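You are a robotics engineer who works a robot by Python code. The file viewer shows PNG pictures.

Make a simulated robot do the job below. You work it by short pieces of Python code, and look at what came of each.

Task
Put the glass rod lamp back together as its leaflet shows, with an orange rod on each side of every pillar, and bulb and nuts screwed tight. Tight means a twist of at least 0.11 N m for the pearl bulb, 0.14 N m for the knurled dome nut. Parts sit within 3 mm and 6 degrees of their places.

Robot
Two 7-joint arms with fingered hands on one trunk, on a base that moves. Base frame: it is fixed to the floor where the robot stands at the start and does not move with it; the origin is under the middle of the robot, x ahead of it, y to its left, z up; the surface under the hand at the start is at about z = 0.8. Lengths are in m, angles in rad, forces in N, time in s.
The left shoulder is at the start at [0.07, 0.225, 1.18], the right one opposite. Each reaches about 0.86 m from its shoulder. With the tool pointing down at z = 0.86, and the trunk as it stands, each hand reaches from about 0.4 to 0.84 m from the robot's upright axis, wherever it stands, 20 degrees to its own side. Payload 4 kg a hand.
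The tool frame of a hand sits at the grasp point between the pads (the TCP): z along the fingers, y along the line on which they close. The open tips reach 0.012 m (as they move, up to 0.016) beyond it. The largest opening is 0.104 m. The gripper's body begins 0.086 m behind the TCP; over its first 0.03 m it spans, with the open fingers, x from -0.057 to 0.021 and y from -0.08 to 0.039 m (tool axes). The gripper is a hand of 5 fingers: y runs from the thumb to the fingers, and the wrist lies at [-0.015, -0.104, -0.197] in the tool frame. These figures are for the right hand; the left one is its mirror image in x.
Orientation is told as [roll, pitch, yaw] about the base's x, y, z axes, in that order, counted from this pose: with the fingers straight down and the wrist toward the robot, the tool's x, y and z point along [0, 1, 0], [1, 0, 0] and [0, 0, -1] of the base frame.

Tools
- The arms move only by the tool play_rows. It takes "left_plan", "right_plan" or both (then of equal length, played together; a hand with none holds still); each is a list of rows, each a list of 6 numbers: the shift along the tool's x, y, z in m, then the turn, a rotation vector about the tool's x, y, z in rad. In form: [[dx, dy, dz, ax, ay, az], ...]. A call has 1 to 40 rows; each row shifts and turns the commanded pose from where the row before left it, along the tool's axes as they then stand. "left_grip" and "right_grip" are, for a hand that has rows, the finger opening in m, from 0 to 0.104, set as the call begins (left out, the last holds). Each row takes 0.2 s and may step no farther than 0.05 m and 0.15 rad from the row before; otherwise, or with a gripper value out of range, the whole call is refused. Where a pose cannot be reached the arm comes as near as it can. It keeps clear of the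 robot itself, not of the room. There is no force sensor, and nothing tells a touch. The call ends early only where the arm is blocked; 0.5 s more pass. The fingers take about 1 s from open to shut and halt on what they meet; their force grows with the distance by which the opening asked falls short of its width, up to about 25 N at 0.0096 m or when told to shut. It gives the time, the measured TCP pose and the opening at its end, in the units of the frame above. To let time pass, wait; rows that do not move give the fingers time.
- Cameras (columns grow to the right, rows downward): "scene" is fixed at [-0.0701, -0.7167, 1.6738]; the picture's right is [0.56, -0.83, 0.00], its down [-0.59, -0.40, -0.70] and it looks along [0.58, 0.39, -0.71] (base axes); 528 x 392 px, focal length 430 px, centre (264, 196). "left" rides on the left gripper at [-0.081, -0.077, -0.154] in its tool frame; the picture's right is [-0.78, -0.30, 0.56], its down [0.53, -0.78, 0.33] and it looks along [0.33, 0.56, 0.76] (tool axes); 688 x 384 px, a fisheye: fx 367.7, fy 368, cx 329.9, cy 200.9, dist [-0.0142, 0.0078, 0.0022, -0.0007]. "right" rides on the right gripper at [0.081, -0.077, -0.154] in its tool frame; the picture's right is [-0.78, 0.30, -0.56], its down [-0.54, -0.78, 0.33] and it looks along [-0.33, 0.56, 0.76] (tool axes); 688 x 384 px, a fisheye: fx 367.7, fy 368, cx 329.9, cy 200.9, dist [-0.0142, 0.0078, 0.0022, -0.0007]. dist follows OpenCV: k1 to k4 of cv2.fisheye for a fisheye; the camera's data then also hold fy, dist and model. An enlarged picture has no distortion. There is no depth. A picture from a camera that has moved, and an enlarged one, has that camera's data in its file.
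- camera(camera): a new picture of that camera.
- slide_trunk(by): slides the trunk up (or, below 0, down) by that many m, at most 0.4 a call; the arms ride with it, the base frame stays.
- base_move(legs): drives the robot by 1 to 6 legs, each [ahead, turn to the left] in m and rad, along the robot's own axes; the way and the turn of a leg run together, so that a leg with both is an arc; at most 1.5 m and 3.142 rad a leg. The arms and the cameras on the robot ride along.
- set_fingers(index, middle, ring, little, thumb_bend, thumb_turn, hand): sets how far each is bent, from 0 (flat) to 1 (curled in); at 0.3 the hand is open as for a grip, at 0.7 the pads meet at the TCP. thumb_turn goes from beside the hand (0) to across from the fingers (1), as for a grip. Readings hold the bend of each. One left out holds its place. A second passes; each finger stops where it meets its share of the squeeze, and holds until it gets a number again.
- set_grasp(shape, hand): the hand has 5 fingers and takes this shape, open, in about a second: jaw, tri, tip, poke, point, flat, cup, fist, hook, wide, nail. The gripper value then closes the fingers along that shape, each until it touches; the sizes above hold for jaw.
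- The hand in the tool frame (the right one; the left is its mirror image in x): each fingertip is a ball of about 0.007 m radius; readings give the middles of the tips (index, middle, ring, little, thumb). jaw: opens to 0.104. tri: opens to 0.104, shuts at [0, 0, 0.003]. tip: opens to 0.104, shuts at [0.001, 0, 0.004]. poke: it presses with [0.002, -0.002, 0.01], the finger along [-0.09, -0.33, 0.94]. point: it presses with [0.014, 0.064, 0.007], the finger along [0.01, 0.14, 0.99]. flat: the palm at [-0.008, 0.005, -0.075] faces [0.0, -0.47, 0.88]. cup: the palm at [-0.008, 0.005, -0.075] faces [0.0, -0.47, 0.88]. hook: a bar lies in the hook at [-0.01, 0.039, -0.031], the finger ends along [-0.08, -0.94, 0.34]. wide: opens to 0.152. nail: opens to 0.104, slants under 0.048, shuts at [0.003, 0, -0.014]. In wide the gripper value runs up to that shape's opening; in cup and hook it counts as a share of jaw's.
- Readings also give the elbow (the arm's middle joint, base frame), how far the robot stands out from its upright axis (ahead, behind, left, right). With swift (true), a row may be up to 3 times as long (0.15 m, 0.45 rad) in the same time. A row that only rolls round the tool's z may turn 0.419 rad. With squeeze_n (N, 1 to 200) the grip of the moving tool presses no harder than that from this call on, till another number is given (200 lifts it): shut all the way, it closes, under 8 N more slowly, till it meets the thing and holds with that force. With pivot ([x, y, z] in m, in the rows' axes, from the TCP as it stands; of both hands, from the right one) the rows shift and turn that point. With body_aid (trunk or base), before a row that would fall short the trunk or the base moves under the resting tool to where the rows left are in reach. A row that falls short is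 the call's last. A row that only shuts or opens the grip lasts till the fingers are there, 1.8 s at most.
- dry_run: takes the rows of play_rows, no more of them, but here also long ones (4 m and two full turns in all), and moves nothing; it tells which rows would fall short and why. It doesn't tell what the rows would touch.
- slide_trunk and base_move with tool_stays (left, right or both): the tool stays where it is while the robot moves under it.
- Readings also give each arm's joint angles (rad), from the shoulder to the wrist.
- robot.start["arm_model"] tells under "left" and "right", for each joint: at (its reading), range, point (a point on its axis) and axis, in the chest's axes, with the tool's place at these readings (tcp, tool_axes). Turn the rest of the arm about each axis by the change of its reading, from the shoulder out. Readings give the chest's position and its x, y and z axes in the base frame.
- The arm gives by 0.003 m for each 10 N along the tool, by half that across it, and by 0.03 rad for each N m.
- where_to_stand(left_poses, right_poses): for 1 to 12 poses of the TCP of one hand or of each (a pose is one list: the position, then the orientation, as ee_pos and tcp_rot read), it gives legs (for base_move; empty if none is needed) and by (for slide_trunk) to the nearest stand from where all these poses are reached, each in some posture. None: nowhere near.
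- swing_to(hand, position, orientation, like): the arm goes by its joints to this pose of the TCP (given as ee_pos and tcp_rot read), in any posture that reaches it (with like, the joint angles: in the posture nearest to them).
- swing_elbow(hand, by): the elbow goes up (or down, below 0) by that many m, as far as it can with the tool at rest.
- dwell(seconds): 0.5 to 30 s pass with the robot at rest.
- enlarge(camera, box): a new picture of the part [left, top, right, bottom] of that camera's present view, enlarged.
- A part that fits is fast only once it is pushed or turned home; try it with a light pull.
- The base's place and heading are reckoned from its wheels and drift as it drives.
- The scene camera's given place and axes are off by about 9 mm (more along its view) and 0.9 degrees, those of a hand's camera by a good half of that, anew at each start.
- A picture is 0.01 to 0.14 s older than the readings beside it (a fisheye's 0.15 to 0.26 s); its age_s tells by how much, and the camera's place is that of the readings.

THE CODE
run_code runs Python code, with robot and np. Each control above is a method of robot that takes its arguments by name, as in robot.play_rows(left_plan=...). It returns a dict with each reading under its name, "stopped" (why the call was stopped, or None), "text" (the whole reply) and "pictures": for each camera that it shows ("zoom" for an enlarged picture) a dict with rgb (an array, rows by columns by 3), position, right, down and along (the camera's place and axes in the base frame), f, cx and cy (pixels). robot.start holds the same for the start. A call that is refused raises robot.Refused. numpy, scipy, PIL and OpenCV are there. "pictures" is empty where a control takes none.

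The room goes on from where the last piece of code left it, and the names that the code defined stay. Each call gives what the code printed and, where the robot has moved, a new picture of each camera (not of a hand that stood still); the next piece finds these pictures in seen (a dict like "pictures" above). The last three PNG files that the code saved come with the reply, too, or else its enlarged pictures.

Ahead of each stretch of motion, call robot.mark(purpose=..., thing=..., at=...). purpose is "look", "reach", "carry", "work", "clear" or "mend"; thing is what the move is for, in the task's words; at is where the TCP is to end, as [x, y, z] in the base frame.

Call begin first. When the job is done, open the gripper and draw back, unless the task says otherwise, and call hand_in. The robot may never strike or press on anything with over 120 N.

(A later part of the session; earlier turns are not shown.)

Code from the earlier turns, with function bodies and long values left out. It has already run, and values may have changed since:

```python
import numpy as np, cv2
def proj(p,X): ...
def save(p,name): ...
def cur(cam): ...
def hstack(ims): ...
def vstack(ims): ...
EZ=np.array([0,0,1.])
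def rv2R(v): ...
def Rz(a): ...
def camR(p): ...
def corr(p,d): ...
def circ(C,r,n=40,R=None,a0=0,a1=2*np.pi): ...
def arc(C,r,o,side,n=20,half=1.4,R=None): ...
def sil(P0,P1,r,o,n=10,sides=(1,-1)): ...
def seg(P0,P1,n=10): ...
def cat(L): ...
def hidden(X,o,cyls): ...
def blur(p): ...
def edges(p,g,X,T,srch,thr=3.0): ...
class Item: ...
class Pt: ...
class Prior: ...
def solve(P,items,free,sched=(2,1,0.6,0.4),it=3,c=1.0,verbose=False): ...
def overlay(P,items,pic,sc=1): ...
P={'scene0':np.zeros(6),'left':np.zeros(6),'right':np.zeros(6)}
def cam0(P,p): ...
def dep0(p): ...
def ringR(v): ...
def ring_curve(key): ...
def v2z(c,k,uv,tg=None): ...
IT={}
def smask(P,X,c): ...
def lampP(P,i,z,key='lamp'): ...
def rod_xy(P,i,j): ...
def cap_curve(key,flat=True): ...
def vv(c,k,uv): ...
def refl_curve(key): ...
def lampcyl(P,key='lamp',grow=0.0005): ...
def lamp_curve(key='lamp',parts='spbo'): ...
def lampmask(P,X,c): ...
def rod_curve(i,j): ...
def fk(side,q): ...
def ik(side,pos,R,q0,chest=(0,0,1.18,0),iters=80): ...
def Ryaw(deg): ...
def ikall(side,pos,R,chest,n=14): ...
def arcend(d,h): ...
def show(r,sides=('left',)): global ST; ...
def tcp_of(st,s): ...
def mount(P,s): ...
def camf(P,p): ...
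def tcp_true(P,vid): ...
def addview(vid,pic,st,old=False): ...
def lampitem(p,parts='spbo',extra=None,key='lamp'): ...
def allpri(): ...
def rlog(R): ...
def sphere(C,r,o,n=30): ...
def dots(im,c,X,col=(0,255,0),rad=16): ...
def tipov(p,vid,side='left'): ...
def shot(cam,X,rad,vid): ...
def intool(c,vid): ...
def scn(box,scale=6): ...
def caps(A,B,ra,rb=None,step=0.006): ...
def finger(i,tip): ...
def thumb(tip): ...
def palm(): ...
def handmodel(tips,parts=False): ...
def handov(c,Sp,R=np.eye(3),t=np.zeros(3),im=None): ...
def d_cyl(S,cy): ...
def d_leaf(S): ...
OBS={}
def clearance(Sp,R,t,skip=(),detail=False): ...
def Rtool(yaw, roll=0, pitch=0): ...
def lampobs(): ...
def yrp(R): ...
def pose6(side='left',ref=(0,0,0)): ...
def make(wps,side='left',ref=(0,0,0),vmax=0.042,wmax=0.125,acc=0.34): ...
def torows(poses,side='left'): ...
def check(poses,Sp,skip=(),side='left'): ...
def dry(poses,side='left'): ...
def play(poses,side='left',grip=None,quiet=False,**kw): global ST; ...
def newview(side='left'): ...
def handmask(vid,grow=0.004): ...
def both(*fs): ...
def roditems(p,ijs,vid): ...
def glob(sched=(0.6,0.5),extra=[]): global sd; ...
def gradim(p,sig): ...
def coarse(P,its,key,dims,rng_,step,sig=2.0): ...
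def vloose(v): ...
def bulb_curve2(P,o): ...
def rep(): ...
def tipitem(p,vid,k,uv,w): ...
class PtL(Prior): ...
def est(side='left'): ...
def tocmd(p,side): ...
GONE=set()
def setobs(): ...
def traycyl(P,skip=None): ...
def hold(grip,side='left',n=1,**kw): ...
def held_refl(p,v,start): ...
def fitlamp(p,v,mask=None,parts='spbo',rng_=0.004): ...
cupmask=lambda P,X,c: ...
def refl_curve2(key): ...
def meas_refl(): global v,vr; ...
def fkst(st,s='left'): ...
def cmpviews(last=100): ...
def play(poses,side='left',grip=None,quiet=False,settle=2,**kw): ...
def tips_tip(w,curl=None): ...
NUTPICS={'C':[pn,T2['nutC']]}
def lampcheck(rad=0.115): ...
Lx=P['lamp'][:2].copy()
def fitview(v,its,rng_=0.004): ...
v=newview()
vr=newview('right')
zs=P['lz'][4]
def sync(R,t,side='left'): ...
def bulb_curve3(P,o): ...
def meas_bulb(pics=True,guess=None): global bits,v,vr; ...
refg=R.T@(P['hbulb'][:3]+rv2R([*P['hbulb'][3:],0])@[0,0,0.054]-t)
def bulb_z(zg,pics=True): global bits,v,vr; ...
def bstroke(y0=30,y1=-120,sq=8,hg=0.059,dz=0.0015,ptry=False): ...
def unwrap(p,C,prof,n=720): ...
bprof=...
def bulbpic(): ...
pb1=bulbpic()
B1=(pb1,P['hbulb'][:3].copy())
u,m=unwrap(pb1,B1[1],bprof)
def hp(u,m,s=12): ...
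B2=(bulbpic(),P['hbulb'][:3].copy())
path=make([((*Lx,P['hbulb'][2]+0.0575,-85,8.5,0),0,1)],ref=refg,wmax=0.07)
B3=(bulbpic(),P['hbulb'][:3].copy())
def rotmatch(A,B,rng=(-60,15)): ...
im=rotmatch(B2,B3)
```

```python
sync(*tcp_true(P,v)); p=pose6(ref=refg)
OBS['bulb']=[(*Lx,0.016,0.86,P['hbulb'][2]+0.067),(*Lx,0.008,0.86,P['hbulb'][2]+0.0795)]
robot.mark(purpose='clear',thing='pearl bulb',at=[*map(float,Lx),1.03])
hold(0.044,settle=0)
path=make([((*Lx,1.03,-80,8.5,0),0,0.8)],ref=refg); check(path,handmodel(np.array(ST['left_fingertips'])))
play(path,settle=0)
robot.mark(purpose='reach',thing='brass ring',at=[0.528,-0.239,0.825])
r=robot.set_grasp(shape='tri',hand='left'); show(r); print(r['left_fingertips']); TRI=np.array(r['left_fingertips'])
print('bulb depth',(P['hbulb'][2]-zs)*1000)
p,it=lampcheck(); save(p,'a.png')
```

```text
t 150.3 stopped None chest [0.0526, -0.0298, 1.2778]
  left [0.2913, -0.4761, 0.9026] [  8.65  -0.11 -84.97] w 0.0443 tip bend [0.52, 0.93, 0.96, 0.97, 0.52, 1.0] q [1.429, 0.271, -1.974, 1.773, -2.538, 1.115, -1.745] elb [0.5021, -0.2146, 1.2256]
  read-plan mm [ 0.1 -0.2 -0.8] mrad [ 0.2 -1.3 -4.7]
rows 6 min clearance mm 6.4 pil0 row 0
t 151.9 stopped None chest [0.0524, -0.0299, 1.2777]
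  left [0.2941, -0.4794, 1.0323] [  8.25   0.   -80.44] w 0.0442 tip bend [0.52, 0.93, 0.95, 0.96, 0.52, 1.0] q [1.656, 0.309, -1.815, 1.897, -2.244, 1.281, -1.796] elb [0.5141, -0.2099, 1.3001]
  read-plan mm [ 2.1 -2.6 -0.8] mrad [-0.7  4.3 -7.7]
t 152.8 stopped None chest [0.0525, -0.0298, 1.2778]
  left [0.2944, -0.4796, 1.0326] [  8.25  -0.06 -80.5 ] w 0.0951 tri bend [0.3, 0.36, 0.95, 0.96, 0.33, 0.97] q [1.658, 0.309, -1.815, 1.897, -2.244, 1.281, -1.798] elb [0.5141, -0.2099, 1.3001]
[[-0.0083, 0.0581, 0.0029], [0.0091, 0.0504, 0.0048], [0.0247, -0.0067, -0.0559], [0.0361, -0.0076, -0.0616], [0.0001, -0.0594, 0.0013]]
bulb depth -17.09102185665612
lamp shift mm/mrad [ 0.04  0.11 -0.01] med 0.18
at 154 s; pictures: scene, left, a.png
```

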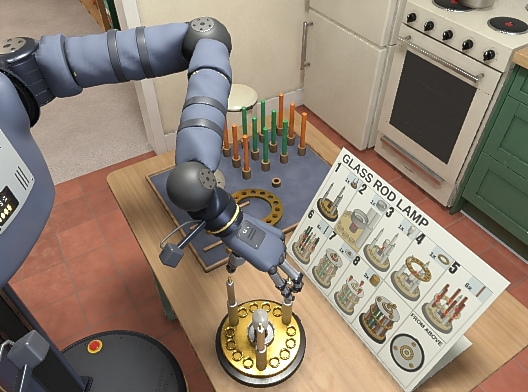

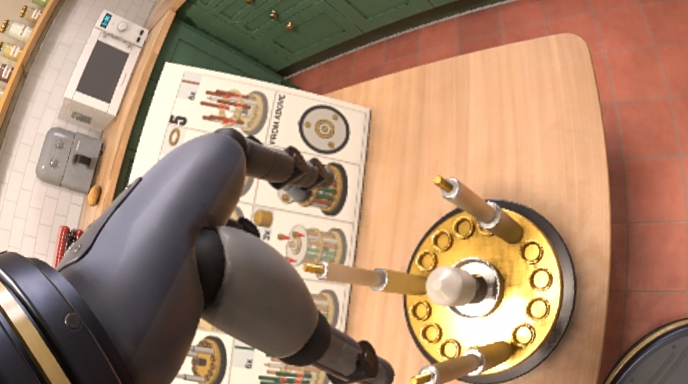

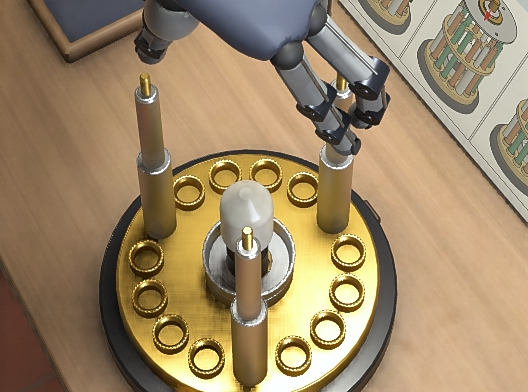

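```python
sync(*tcp_of(ST,'left'))
setobs(); 
def lampinner():
    OBS['refl']=[(*P['lamp'][:2],0.0285,P['lz'][5],P['lz'][5]+0.022)]
    OBS['bulb']=[(*P['lamp'][:2],0.016,0.86,0.9095),(*P['lamp'][:2],0.008,0.86,0.922)]
lampinner()
def tips_tri(w):
    T=TRI.copy(); y=w/2+0.0075; T[0]=[-0.0085,y,0.0035]; T[1]=[0.009,y,0.0045]; T[4]=[0,-y-0.001,0.0025]; return T
REF3=np.array([0,-0.0007,0.0033])
def ringgrasp(v,beta,pitch=-5):
    Rr=ringR(v); er=Rr@[np.cos(np.radians(beta)),np.sin(np.radians(beta)),0]
    R=Rr@Rtool(beta-180,0,pitch); g=v[:3]+0.064*er-0.004*Rr[:,2]
    return g,R
g,Rg=ringgrasp(P['ring'],36); print(g,yrp(Rg))
Ho=handmodel(tips_tri(0.047)); print(clearance(Ho,Rg,g-Rg@REF3,skip=('ring',),detail=True))
for k,b in [(5,-36),(5,-60),(10,-36)]:
    vv_=np.r_[Lx,P['lz'][1]+0.008,0,0,P['lamp'][2]+np.radians(24*k)]
    g2,R2=ringgrasp(vv_,b); print(k,b,g2,yrp(R2),clearance(Ho,R2,g2-R2@REF3,detail=True))
n_=ringR(P['ring'])[:,2]; o=yrp(Rg)
path=make([((g[0]-0.06,g[1]-0.03,1.02,-25,0,-5),0.1,1),((*(g+0.035*n_),*o),0,0.8)],ref=REF3); check(path,Ho)
vv_=np.r_[Lx,P['lz'][1]+0.008,0,0,P['lamp'][2]+np.radians(120)]; g2,R2=ringgrasp(vv_,-36)
dry(path+[(Rg,g),(Rg,g+[0,0,0.2]),(R2,g2+[0,0,0.12]),(R2,g2)]);
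```

```text
[ 0.528  -0.2386  0.8213] [-12.019   -1.0974  -9.6626]
[('floor', np.float64(2.1), [9.0, 31.0, 5.0]), ('nutA', np.float64(25.0), [0.0, -34.0, -6.0]), ('nutB', np.float64(49.9), [0.0, -34.0, -6.0]), ('cap', np.float64(81.8), [42.0, 27.0, -53.0])]
5 -36 [ 0.3251 -0.4208  0.913 ] [-120.6677    0.       -5.    ] [('bulb', np.float64(2.3), [10.0, 48.0, -16.0]), ('pil5', np.float64(14.1), [-9.0, 7.0, -90.0]), ('pil0', np.float64(16.0), [42.0, 27.0, -53.0]), ('socket', np.float64(46.7), [9.0, 31.0, 5.0])]
5 -60 [ 0.3446 -0.4388  0.913 ] [-144.6677   -0.       -5.    ] [('pil0', np.float64(-5.4), [44.0, 24.0, -65.0]), ('bulb', np.float64(2.3), [10.0, 48.0, -16.0]), ('pil5', np.float64(29.5), [-8.0, 31.0, 4.0]), ('socket', np.float64(46.7), [9.0, 31.0, 5.0])]
10 -36 [ 0.2284 -0.4751  0.913 ] [-0.6677  0.     -5.    ] [('bulb', np.float64(2.3), [10.0, 48.0, -16.0]), ('pil10', np.float64(14.1), [-9.0, 7.0, -90.0]), ('pil5', np.float64(16.0), [42.0, 27.0, -53.0]), ('socket', np.float64(46.7), [9.0, 31.0, 5.0])]
rows 14 min clearance mm 15.0 ring row 13
every row is in reach
left fingertips at the last pose, as now bent (base frame): [[0.287, -0.463, 0.904], [0.302, -0.474, 0.904], [0.346, -0.43, 0.97], [0.356, -0.436, 0.976], [0.354, -0.368, 0.917]]
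at 156 s; pictures: scene
```

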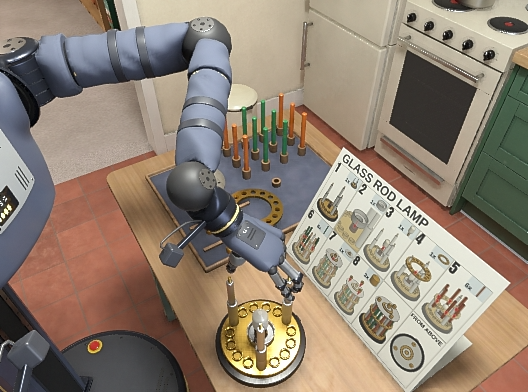

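```python
r=play(path,grip=0.047); print(r['left_fingertips'])
v=newview()
pg=shot('left',P['ring'][:3],0.095,v); pnA=shot('left',P['pt_nutA'],0.03,v); pnB=shot('left',P['pt_nutB'],0.03,v)
new=[Item(pg,camf,ring_curve('ring'),['ring','ringd',v],mask=handmask(v))]
print(fitview(v,new)); IT[v]=new; cmpviews(1)
R,t=tcp_true(P,v); print('tcp-plan',(t-est()[1])*1000,rlog(R@est()[0].T)*1000)
NUTPICS['A']=[pnA]; NUTPICS['B']=[pnB]
save(hstack([overlay(P,new,pg),pnB]),'a.png')
```

```text
t 161.9 stopped None chest [0.0521, -0.029, 1.2799]
  left [0.5332, -0.237, 0.8587] [ -0.69   9.45 -12.2 ] w 0.0465 tri bend [0.52, 0.52, 0.95, 0.96, 0.52, 1.0] q [1.3, 1.072, -1.995, 2.068, -2.51, 1.297, -0.986] elb [0.6103, 0.0232, 1.2271]
  read-plan mm [ 1.1  1.7 -0.6] mrad [ 6.4 -5.1 -1.2]
[[-0.0083, 0.0298, 0.004], [0.0093, 0.0297, 0.0033], [0.0256, -0.007, -0.0549], [0.0361, -0.0076, -0.0616], [0.0002, -0.0306, 0.0036]]
0.11323106115678896
left49 read [-0.2  0.6 -0.4] [1.3 0.1 0.2] fk [-1.   1.2 -0.6] [ 0.7  0.2 -0.4] cam [ 1.1  1.1 -0.5] [ 0.2  2.2 -0.1]
tcp-plan [ 1.2812  1.0913 -0.1968] [ 5.0956 -5.1597 -1.375 ]
at 162 s; pictures: scene, left, a.png
```

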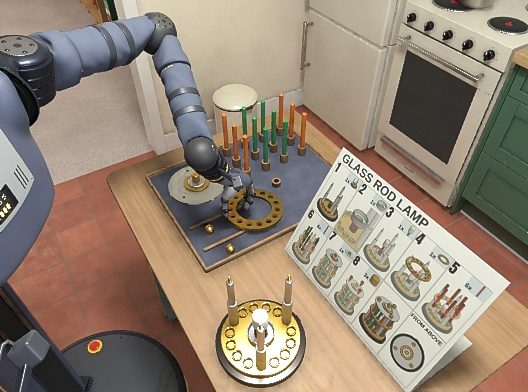

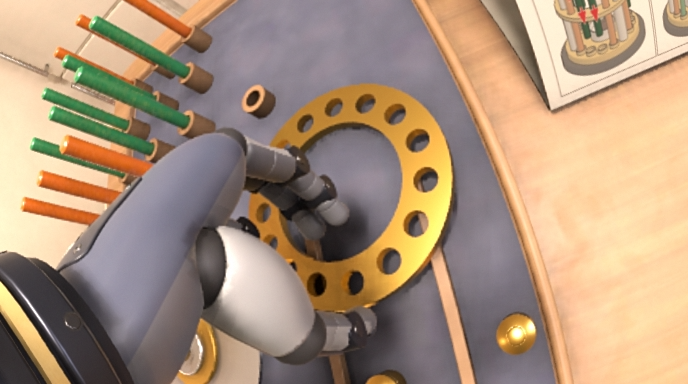

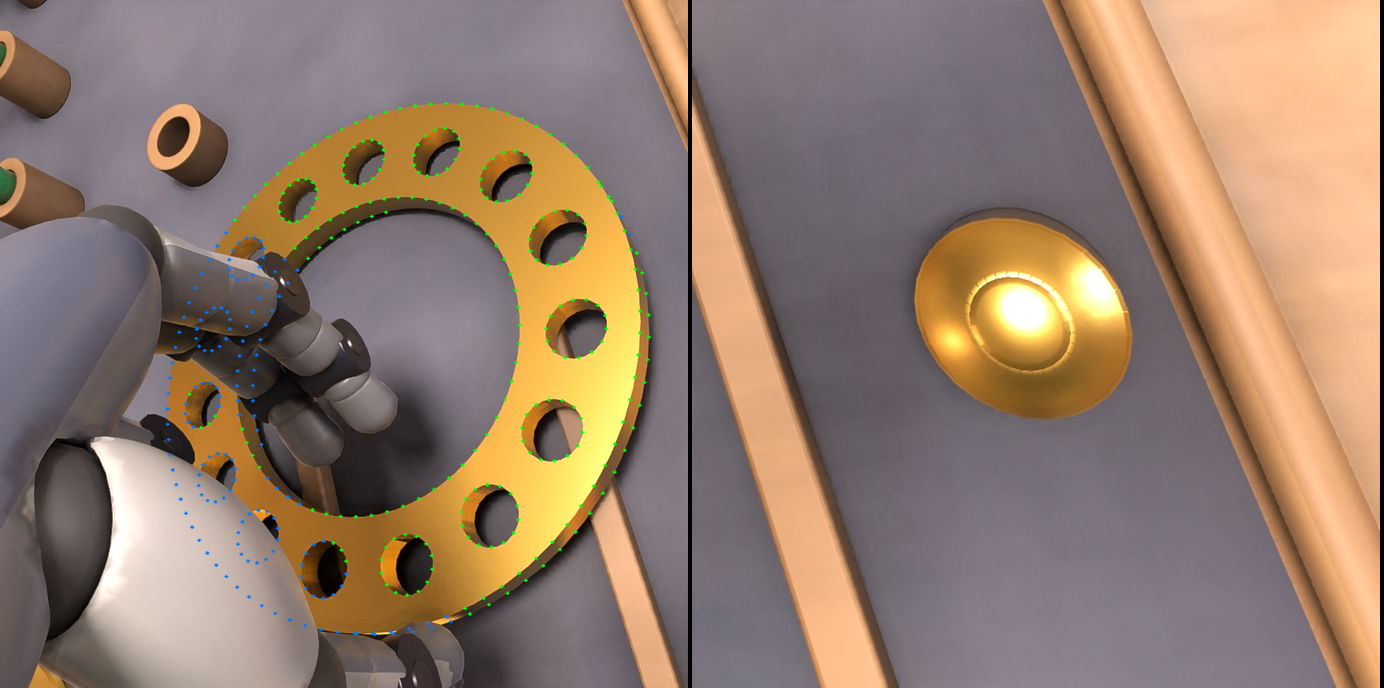

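```python
sync(*tcp_true(P,v)); REF3=np.array([0,-0.0005,0.0036])
path=make([((*(g+[0,0,0.0005]),*o),0,0.3)],ref=REF3); r=play(path)
def ring_tips():
    global v
    v=newview(); pg=shot('left',P['ring'][:3],0.095,v)
    new=[Item(pg,camf,ring_curve('ring'),['ring','ringd',v],mask=handmask(v))]; print(fitview(v,new))
    R,t=tcp_true(P,v); T=np.array(ST['left_fingertips'])[[0,1,4]]@R.T+t; Q=(T-P['ring'][:3])@ringR(P['ring'])
    print('tips r, angle, height rel. top:',[(round(np.hypot(*q[:2])*1000,1),round(np.degrees(np.arctan2(q[1],q[0])),1),round(q[2]*1000,1)) for q in Q])
    save(hstack([overlay(P,new,pg),shot('scene',g,0.05,v)]),'a.png')
ring_tips()
```

```text
t 163.2 stopped None chest [0.0521, -0.0292, 1.2799]
  left [0.526, -0.2396, 0.8248] [ -1.03   9.85 -12.26] w 0.0465 tri bend [0.52, 0.52, 0.95, 0.96, 0.52, 1.0] q [1.223, 1.018, -2.004, 1.995, -2.567, 1.248, -0.934] elb [0.6028, 0.0126, 1.207]
  read-plan mm [-3.  -0.8 -0.4] mrad [ 2.1  3.  -1.2]
0.11762907954601791
tips r, angle, height rel. top: [(np.float64(36.5), np.float64(50.6), np.float64(-7.1)), (np.float64(36.3), np.float64(22.7), np.float64(-6.4)), (np.float64(95.4), np.float64(36.4), np.float64(-1.3))]
at 163 s; pictures: scene, left, a.png
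```

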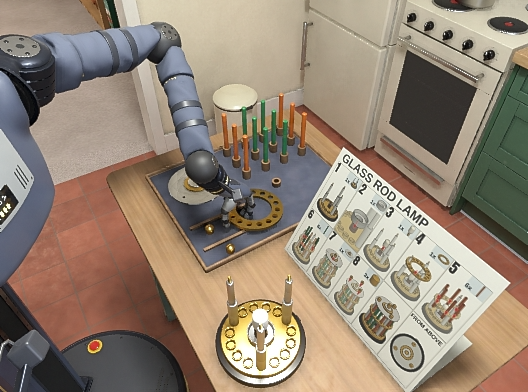

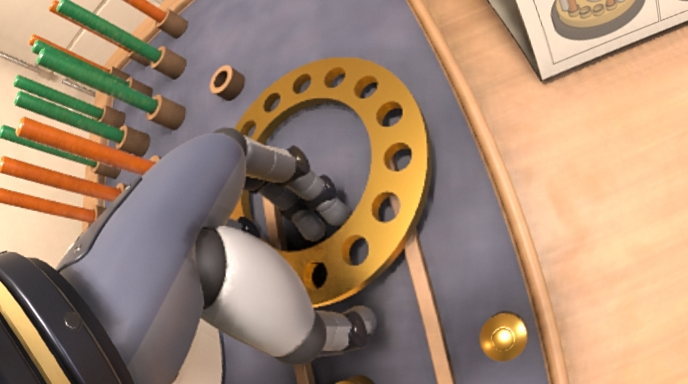

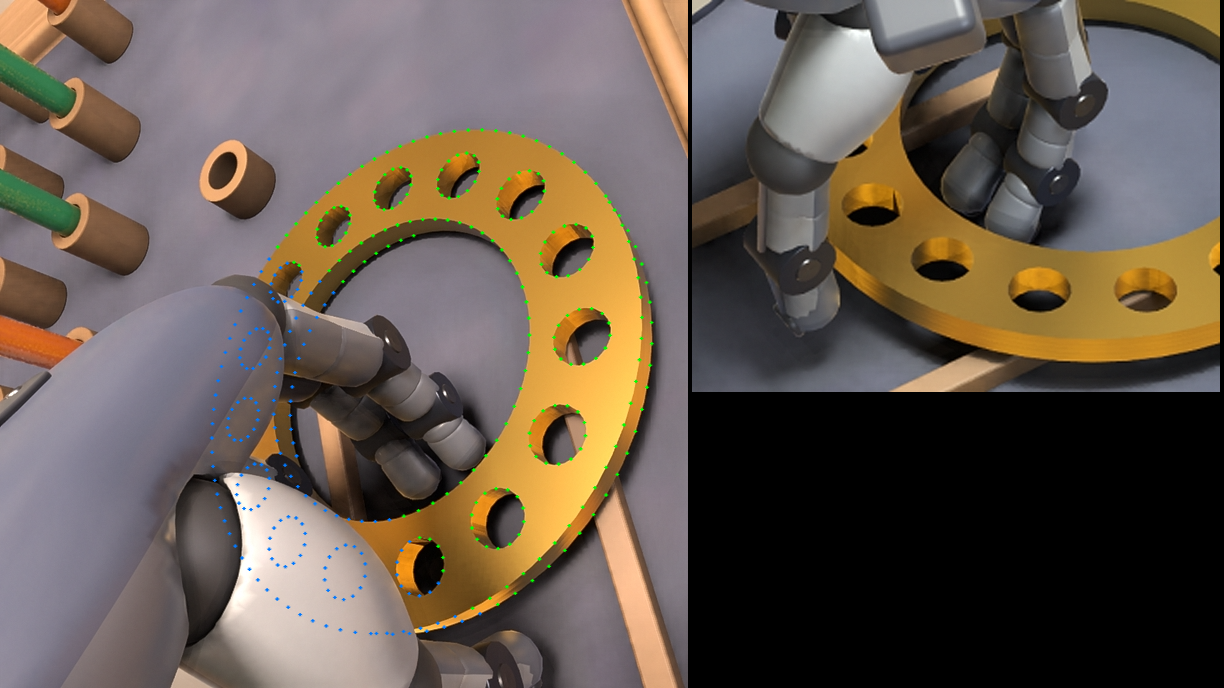

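```python
sync(*tcp_true(P,v))
r=hold(0.0,squeeze_n=25,settle=0); print(r['left_fingertips'])
R,t=est(); ring_in=(R.T@ringR(P['ring']),R.T@(P['ring'][:3]-t))
GONE.add('ring')
robot.mark(purpose='carry',thing='brass ring',at=[0.325,-0.421,0.917])
p=pose6(ref=REF3); path=make([((p[0],p[1],p[2]+0.035,p[3],p[4]+1,p[5]+4.7),0,0.3)],ref=REF3); r=play(path); print(r['left_fingertips'])
def R2v(R):
    z=R[:,2]; ax=np.cross(EZ,z); s=np.linalg.norm(ax); w=ax/max(s,1e-12)*np.arctan2(s,z[2]); Q=rv2R(w).T@R
    return np.r_[w[:2],np.arctan2(Q[1,0],Q[0,0])]
v=newview(); R,t=tcp_true(P,v); P['hring']=np.r_[t+R@ring_in[1],R2v(R@ring_in[0])]
pg=shot('left',P['hring'][:3],0.095,v); ps=shot('scene',P['hring'][:3],0.095,v)
its=[Item(p_,camf,ring_curve('hring'),['hring'],mask=handmask(v)) for p_ in (pg,ps)]
save(hstack([overlay(P,its,pg),overlay(P,its,ps,1.7)]),'a.png')
```

```text
t 164.9 stopped None chest [0.0521, -0.0292, 1.2799]
  left [0.5261, -0.2396, 0.8248] [ -1.15   9.68 -12.32] w 0.0247 tri bend [0.6, 0.61, 0.98, 0.99, 0.6, 1.0] q [1.223, 1.016, -2.005, 1.997, -2.569, 1.25, -0.932] elb [0.6041, 0.0105, 1.2066]
  read-plan mm [-1.4 -0.3 -0.1] mrad [-1.1 -1.8 -1. ]
[[-0.0094, 0.0202, 0.004], [0.0081, 0.0196, 0.0036], [0.0253, -0.0073, -0.0608], [0.0364, -0.007, -0.0665], [-0.0009, -0.0201, 0.0028]]
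t 166.2 stopped None chest [0.0523, -0.0294, 1.2799]
  left [0.5267, -0.239, 0.8605] [ -0.34   5.1  -11.75] w 0.0216 tri bend [0.6, 0.6, 1.0, 1.0, 0.6, 1.0] q [1.271, 1.033, -1.99, 2.101, -2.587, 1.4, -0.913] elb [0.6076, 0.0119, 1.2167]
  read-plan mm [-0.5  0.3  0.5] mrad [-4.3  1.   6.1]
[[-0.0094, 0.0202, 0.004], [0.0078, 0.0191, 0.0049], [0.0264, -0.0051, -0.0646], [0.0367, -0.0049, -0.0697], [0.0004, -0.0183, 0.0032]]
at 166 s; pictures: scene, left, a.png
```

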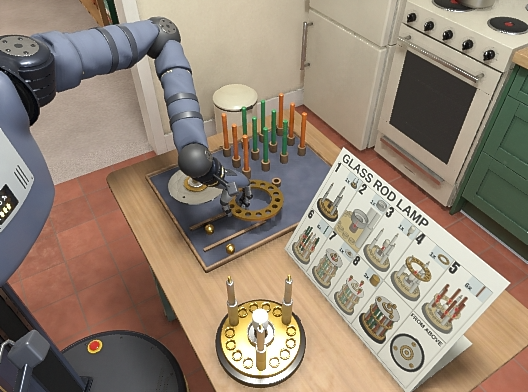

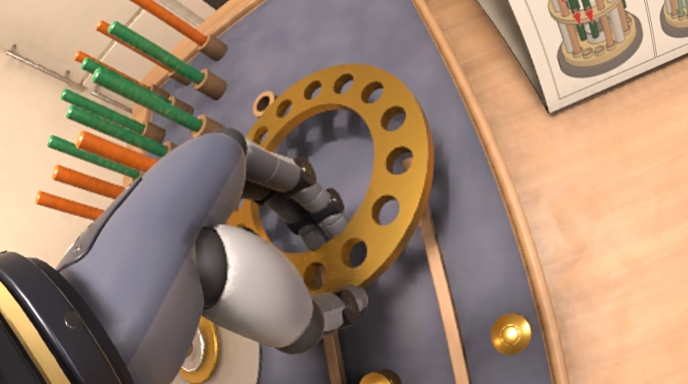

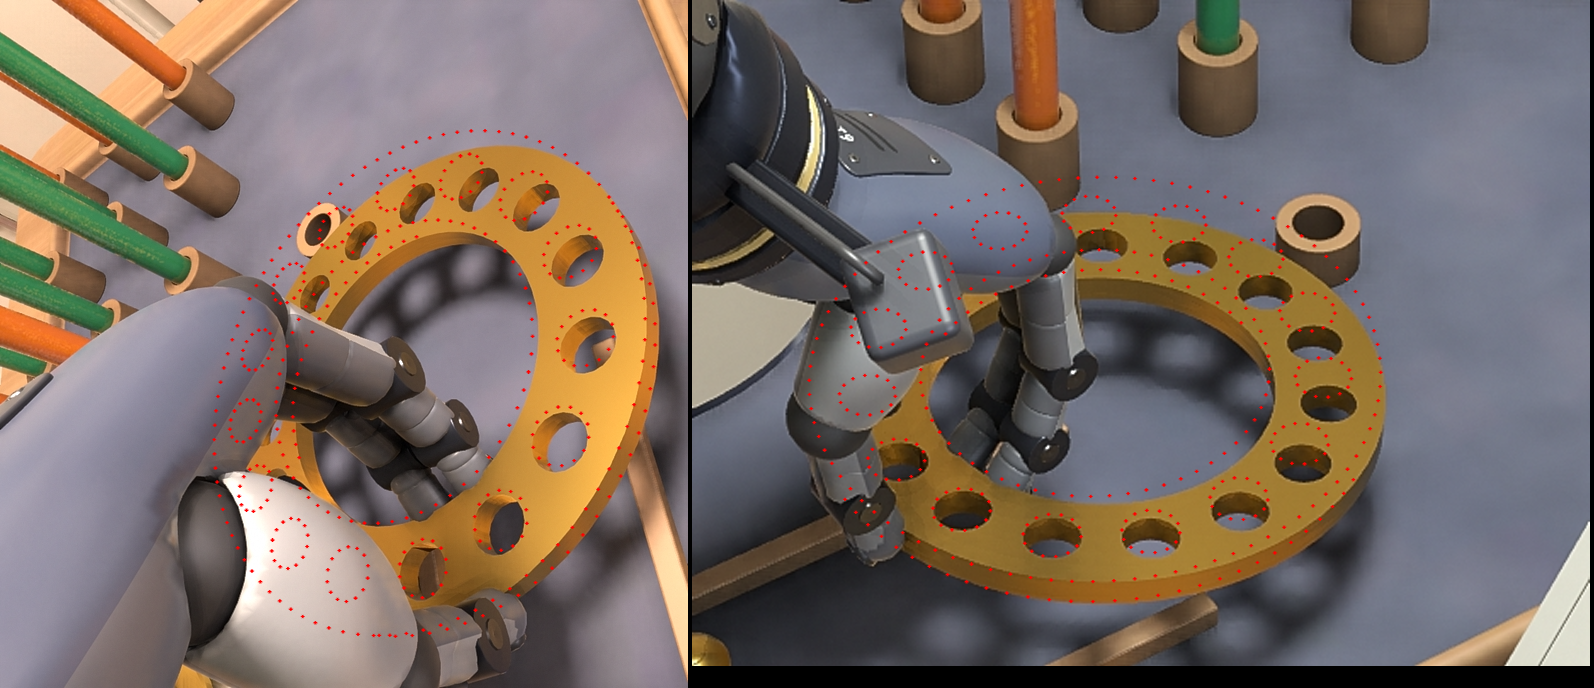

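```python
def ring_piv(key):
    # params: grasp point xyz, tilt(2), yaw ; grasp at ring angle 36 deg
    base=ring_curve('_r')
    def f(P,o):
        return base({'_r':piv2ring(P[key]),'ringd':P['ringd']},o)
    return f
GB=np.array([0.064*np.cos(np.radians(36)),0.064*np.sin(np.radians(36)),-0.004])
def piv2ring(w): return np.r_[w[:3]-ringR(w)@GB,w[3:]]
def ring2piv(v_): return np.r_[v_[:3]+ringR(v_)@GB,v_[3:]]
P['pring']=ring2piv(P['hring'])
its=[Item(p_,camf,ring_piv('pring'),['pring'],mask=handmask(v)) for p_ in (pg,ps)]
print(coarse(P,its,'pring',[3,4],0.16,0.008,sig=3))
print(solve(P,its,['pring'],sched=(3,2,1,0.5))[1],P['pring'])
R,t=tcp_true(P,v); Rin=R.T@ringR(P['pring']); print('ring normal in tool',Rin[:,2],'pivot in tool',R.T@(P['pring'][:3]-t))
save(hstack([overlay(P,its,pg),overlay(P,its,ps,1.7)]),'a.png')
```

```text
(array([0.016, 0.096]), np.float64(1.5589958717575598))
0.48693969706282747 [ 0.5292 -0.2362  0.8556 -0.0223  0.0863  2.2865]
ring normal in tool [ 0.0326 -0.0106 -0.9994] pivot in tool [0.0021 0.0026 0.0064]
at 166 s; pictures: a.png
```

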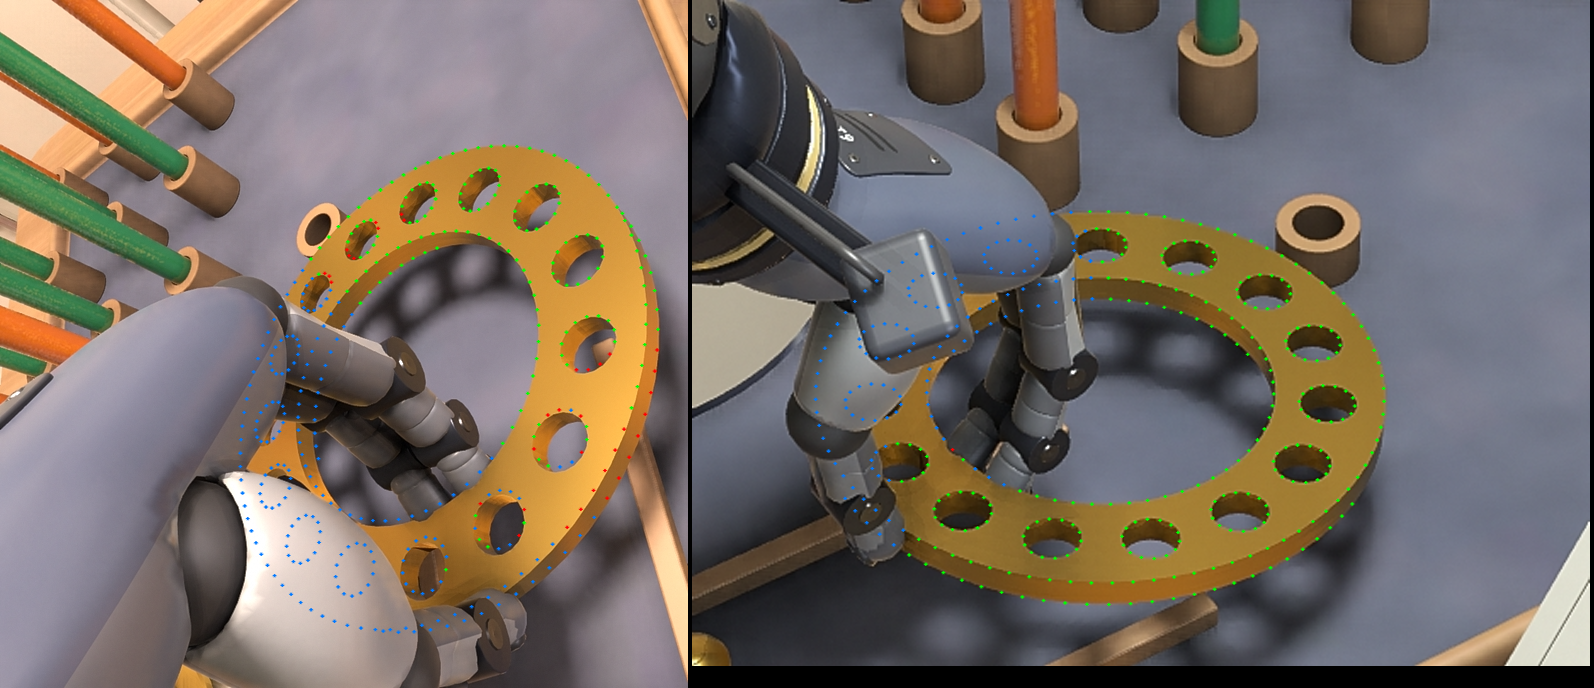

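```python
print(solve(P,its[:1],['pring'],sched=(2,1,0.5))[1]); R,t=tcp_true(P,v); hv=piv2ring(P['pring'])
ring_in=(R.T@ringR(hv),R.T@(hv[:3]-t)); print('normal in tool',ring_in[0][:,2],'pivot',R.T@(P['pring'][:3]-t))
sync(R,t)
def ringpose(zt,dxy=(0,0)):
    # ring angle 72 deg (grasp + 36) goes on pillar 5
    Rr=Rz(P['lamp'][2]+np.radians(120-72)); Rt=Rr@ring_in[0].T
    return np.r_[P['lamp'][:2]+dxy,zt,yrp(Rt)]
tgt=ringpose(P['lz'][3]+0.008+0.014); print(tgt)
rs=np.c_[circ([0,0,-0.004],0.072,40)[0]@ring_in[0].T+ring_in[1],np.full(40,0.008)]
Hn=handmodel(np.array(ST['left_fingertips'])); Hr=np.vstack([Hn,rs]); setobs(); lampinner()
p=pose6(ref=ring_in[1])
path=make([((p[0]-0.02,p[1]-0.01,0.98,-25,tgt[4],tgt[5]),0.08,0.7),((0.40,-0.39,1.045,-85,tgt[4],tgt[5]),0.08,0.8),((*tgt[:2],1.04,*tgt[3:]),0.012,0.7),(tgt,0,0.3)],ref=ring_in[1],acc=0.2)
check(path,Hr); dry(path);
```

```text
0.13732355529475815
normal in tool [ 0.0382 -0.0064 -0.9992] pivot [0.0019 0.0003 0.0042]
[   0.2924   -0.4759    1.019  -119.3558    2.1913   -0.3662]
rows 24 min clearance mm 10.8 pil10 row 23
every row is in reach
left fingertips at the last pose, as now bent (base frame): [[0.305, -0.433, 1.013], [0.32, -0.441, 1.013], [0.345, -0.428, 1.083], [0.355, -0.433, 1.089], [0.332, -0.404, 1.015]]
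at 166 s; pictures: scene
```

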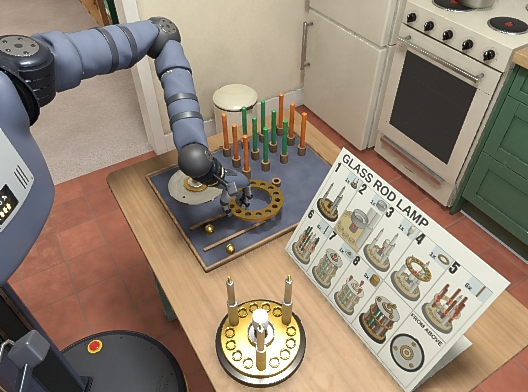

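```python
r=play(path); print(r['left_fingertips'])
def meas_ring(wide=False):
    global v,vr,ring_in,its
    v=newview(); vr=newview('right'); R,t=est(); Lx=P['lamp'][:2]; hv=np.r_[t+R@ring_in[1],R2v(R@ring_in[0])]
    pl=shot('left',(*Lx,0.89),0.11,v); pg=shot('left',hv[:3],0.09,v); ps=shot('scene',hv[:3],0.088,v); pr=shot('right',(*Lx,0.9),0.11,vr); pr2=shot('right',hv[:3],0.09,vr)
    def rm(P,X,c):
        o=c['position']; ok=np.ones(len(X),bool)
        for z in (hv[2]+0.002,hv[2]-0.004,hv[2]-0.011):
            s=(z-X[:,2])/(o[2]-X[:,2]); Q=X+(o-X)*s[:,None]; rr=np.hypot(*(Q[:,:2]-hv[:2]).T); ok&=~((s>0)&(rr>0.045)&(rr<0.084))
        return ok&~hidden(X,o,[(*Lx,0.031,0.82,0.853),(*Lx,0.018,0.86,0.92)])
    il,m,n=fitlamp(pl,v,both(handmask(v),rm),parts='spo'); ir,m2_,n2=fitlamp(pr,vr,both(handmask(v),rm),parts='spo'); print('lamp fits',round(m,2),n,round(m2_,2),n2)
    R,t=tcp_true(P,v); P['pring']=ring2piv(np.r_[t+R@ring_in[1],R2v(R@ring_in[0])])
    its=[Item(p_,camf,ring_piv('pring'),['pring'],mask=both(handmask(v),lampmask)) for p_ in (pg,ps,pr2)]
    print(coarse(P,its,'pring',[3,4],0.12 if wide else 0.04,0.008 if wide else 0.004,sig=3))
    m=solve(P,its,['pring'],sched=(2,1,0.6,0.4))[1]; hv=piv2ring(P['pring']); P['hring']=hv; Rr=ringR(hv)
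    ring_in=(R.T@Rr,R.T@(hv[:3]-t))
    print(round(m,2),'tilt deg',np.degrees(hv[3:5]).round(2),'normal in tool',ring_in[0][:,2],'pivot',R.T@(P['pring'][:3]-t),'tcp-plan',((t-est()[1])*1000).round(1))
    for k,a in ((0,-48),(5,72),(10,192)):
        h=hv[:3]+Rr@[P['ringd'][3]*np.cos(np.radians(a)),P['ringd'][3]*np.sin(np.radians(a)),-0.008]; print('  pillar',k,'hole offset mm',((h-lampP(P,k,0))[:2]*1000).round(2),'bottom z',round(h[2],4))
    save(hstack([overlay(P,its,pg),overlay(P,its,ps),overlay(P,its,pr2)]),'a.png')
meas_ring(True)
```

```text
t 171.5 stopped None chest [0.0531, -0.0305, 1.2787]
  left [0.3237, -0.4198, 1.0151] [   2.23    0.74 -119.35] w 0.0216 tri bend [0.6, 0.61, 1.0, 1.0, 0.6, 1.0] q [1.71, 0.653, -1.943, 2.009, -1.913, 0.686, -2.672] elb [0.5788, -0.1153, 1.3099]
  read-plan mm [ 0.4 -0.2 -4. ] mrad [ 5.4 -3.9 -0.1]
[[-0.0094, 0.0202, 0.004], [0.0075, 0.0199, 0.0043], [0.0264, -0.0051, -0.0646], [0.0367, -0.0049, -0.0697], [-0.0007, -0.019, 0.004]]
lamp fits 0.21 227 0.34 288
(array([-0.016, -0.008]), np.float64(1.3802927362542068))
0.25 tilt deg [ 0.74 -1.04] normal in tool [ 0.0274  0.0054 -0.9996] pivot [ 0.0017 -0.0003  0.0039] tcp-plan [ 0.3  0.5 -3.1]
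  pillar 0 hole offset mm [2.81 1.92] bottom z 1.0077
  pillar 5 hole offset mm [0.23 0.03] bottom z 1.0076
  pillar 10 hole offset mm [ 3.17 -1.25] bottom z 1.0055
at 172 s; pictures: scene, left, a.png
```

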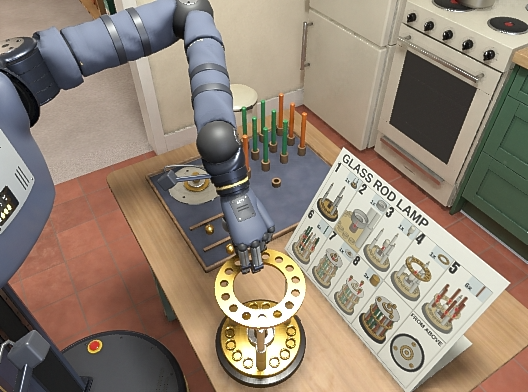

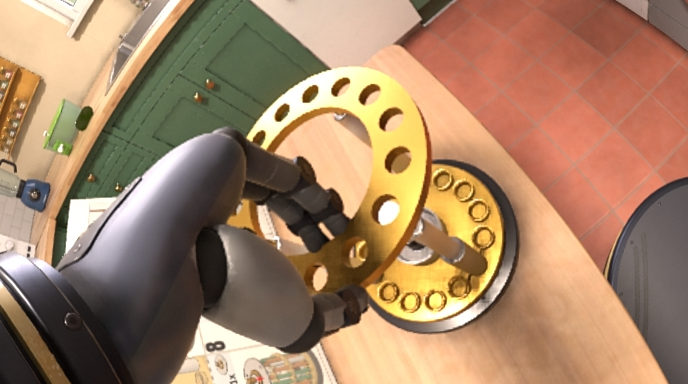

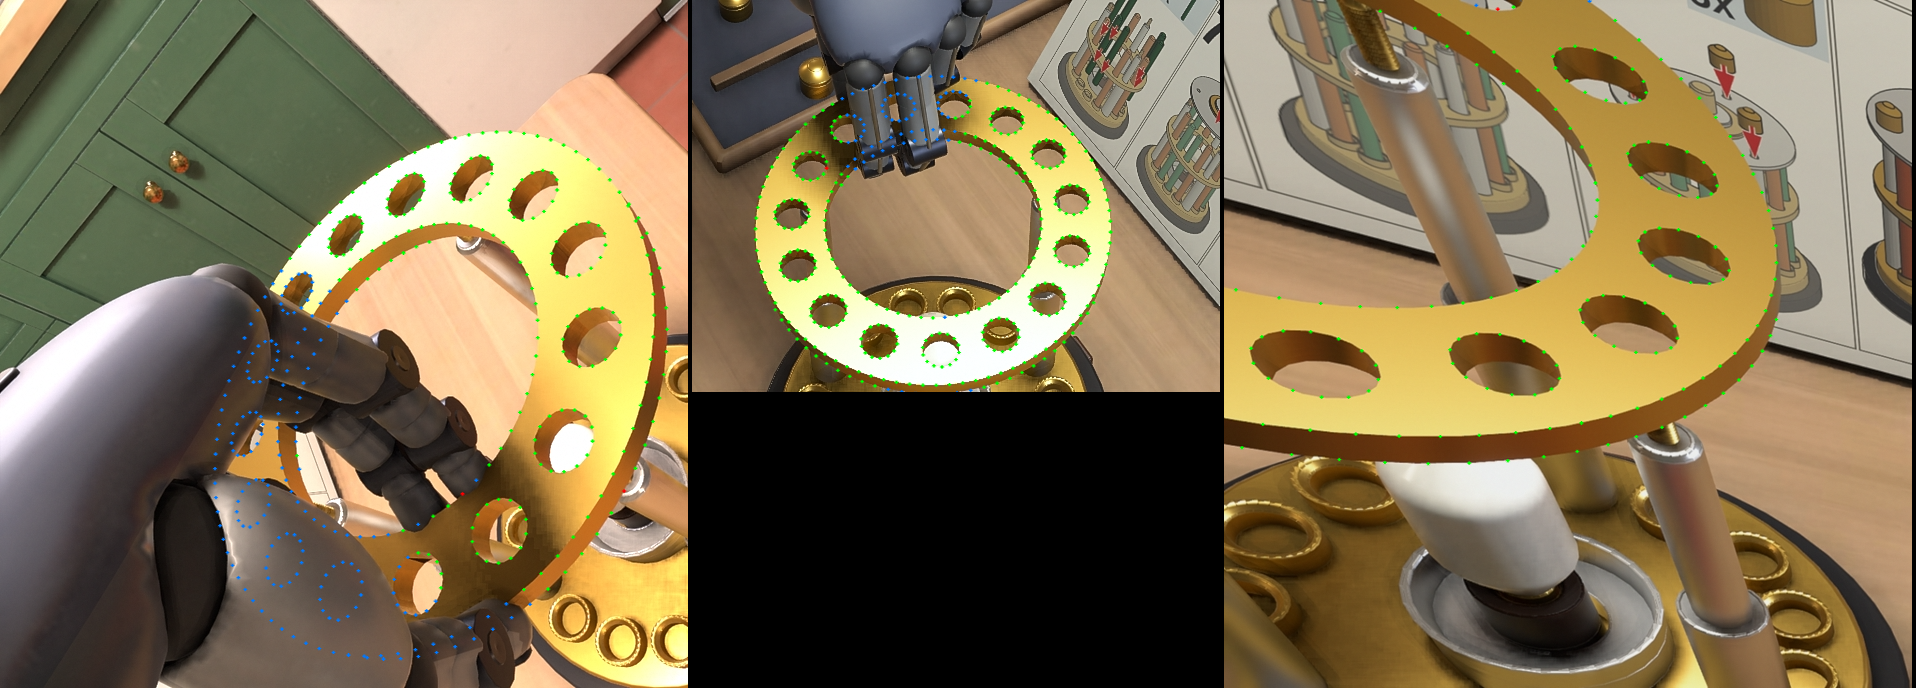

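```python
sync(*tcp_true(P,v))
tg=ringpose(P['lz'][2]+0.008+0.004)
path=make([(np.r_[tg[:2],1.008,tg[3:]],0.003,0.15),(tg,0,0.15)],ref=ring_in[1]); print(len(path),tg)
r=play(path); meas_ring()
```

```text
5 [   0.2924   -0.4759    0.9913 -121.1114    1.572     0.3108]
t 173.0 stopped None chest [0.0531, -0.0308, 1.2787]
  left [0.3213, -0.4211, 0.9928] [   1.43   -0.69 -121.18] w 0.0216 tri bend [0.6, 0.61, 1.0, 1.0, 0.6, 1.0] q [1.649, 0.656, -1.957, 1.983, -1.953, 0.621, -2.707] elb [0.5792, -0.1144, 1.2914]
  read-plan mm [-2.1 -1.   1.6] mrad [-4.4  5.5 -1.1]
lamp fits 0.18 194 0.28 240
(array([ 0.004, -0.   ]), np.float64(1.2825701290723281))
0.26 tilt deg [-0.14  0.35] normal in tool [ 0.029   0.0063 -0.9996] pivot [ 0.0017 -0.0001  0.0042] tcp-plan [-0.2  0.2  1.6]
  pillar 0 hole offset mm [-0.38  0.04] bottom z 0.9846
  pillar 5 hole offset mm [-0.32  0.08] bottom z 0.9848
  pillar 10 hole offset mm [-0.38  0.11] bottom z 0.9853
at 173 s; pictures: scene, left, a.png
```

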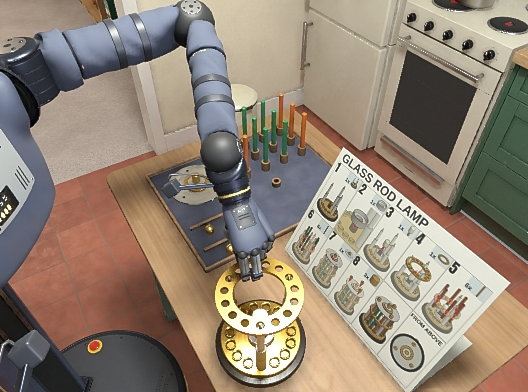

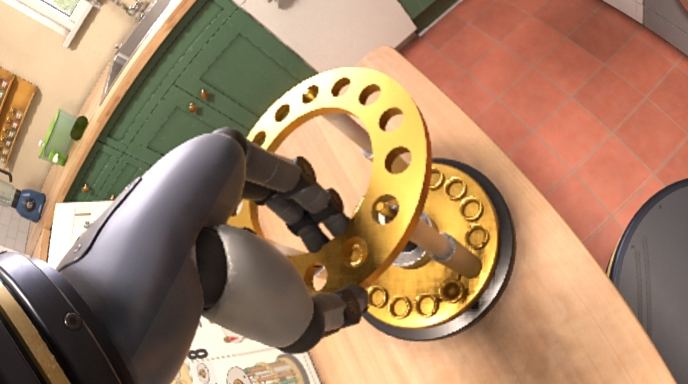

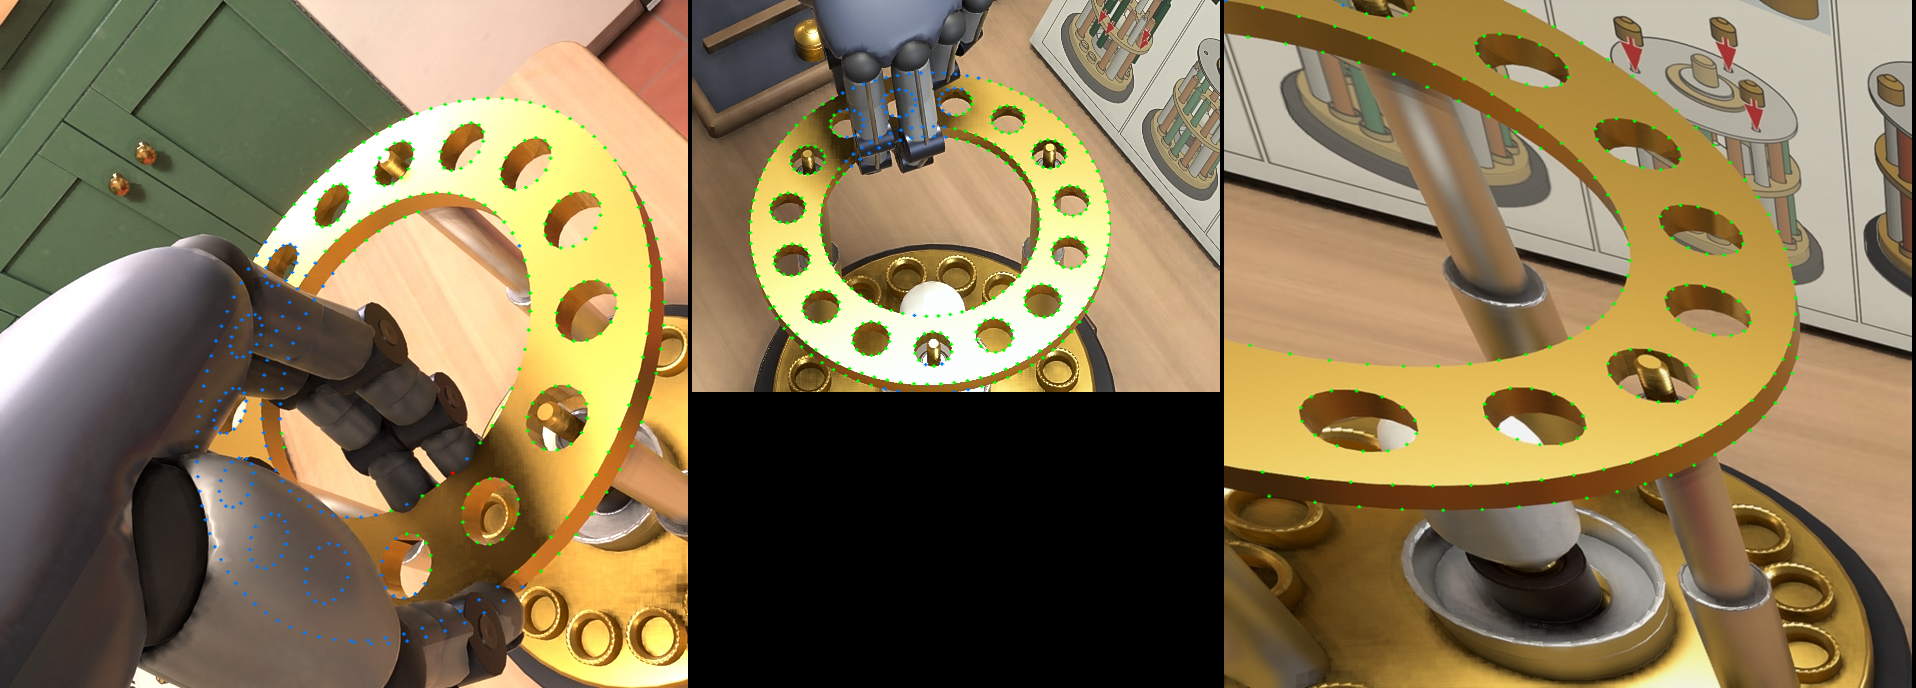

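```python
sync(*tcp_true(P,v)); p=pose6(ref=ring_in[1])
path=make([(np.r_[p[0]+0.0002,p[1],0.978,p[3:]],0,0.08)],ref=ring_in[1]); print(len(path))
r=play(path); meas_ring()
```

```text
5
t 174.5 stopped None chest [0.0531, -0.0307, 1.2787]
  left [0.3232, -0.4206, 0.9777] [   1.43   -0.69 -121.18] w 0.0216 tri bend [0.6, 0.61, 1.0, 1.0, 0.6, 1.0] q [1.614, 0.653, -1.963, 1.967, -1.993, 0.604, -2.698] elb [0.5803, -0.116, 1.2855]
  read-plan mm [-0.2 -0.7 -0.1] mrad [-0.4  0.3 -1. ]
lamp fits 0.23 185 0.28 220
(array([-0., -0.]), np.float64(1.2679845509904168))
0.19 tilt deg [-0.08  0.35] normal in tool [ 0.0296  0.0069 -0.9995] pivot [ 0.0017 -0.0002  0.0041] tcp-plan [ 0.8 -0.3 -0. ]
  pillar 0 hole offset mm [ 0.69 -0.18] bottom z 0.9696
  pillar 5 hole offset mm [ 0.72 -0.16] bottom z 0.9699
  pillar 10 hole offset mm [ 0.69 -0.14] bottom z 0.9703
at 175 s; pictures: scene, left, a.png
```

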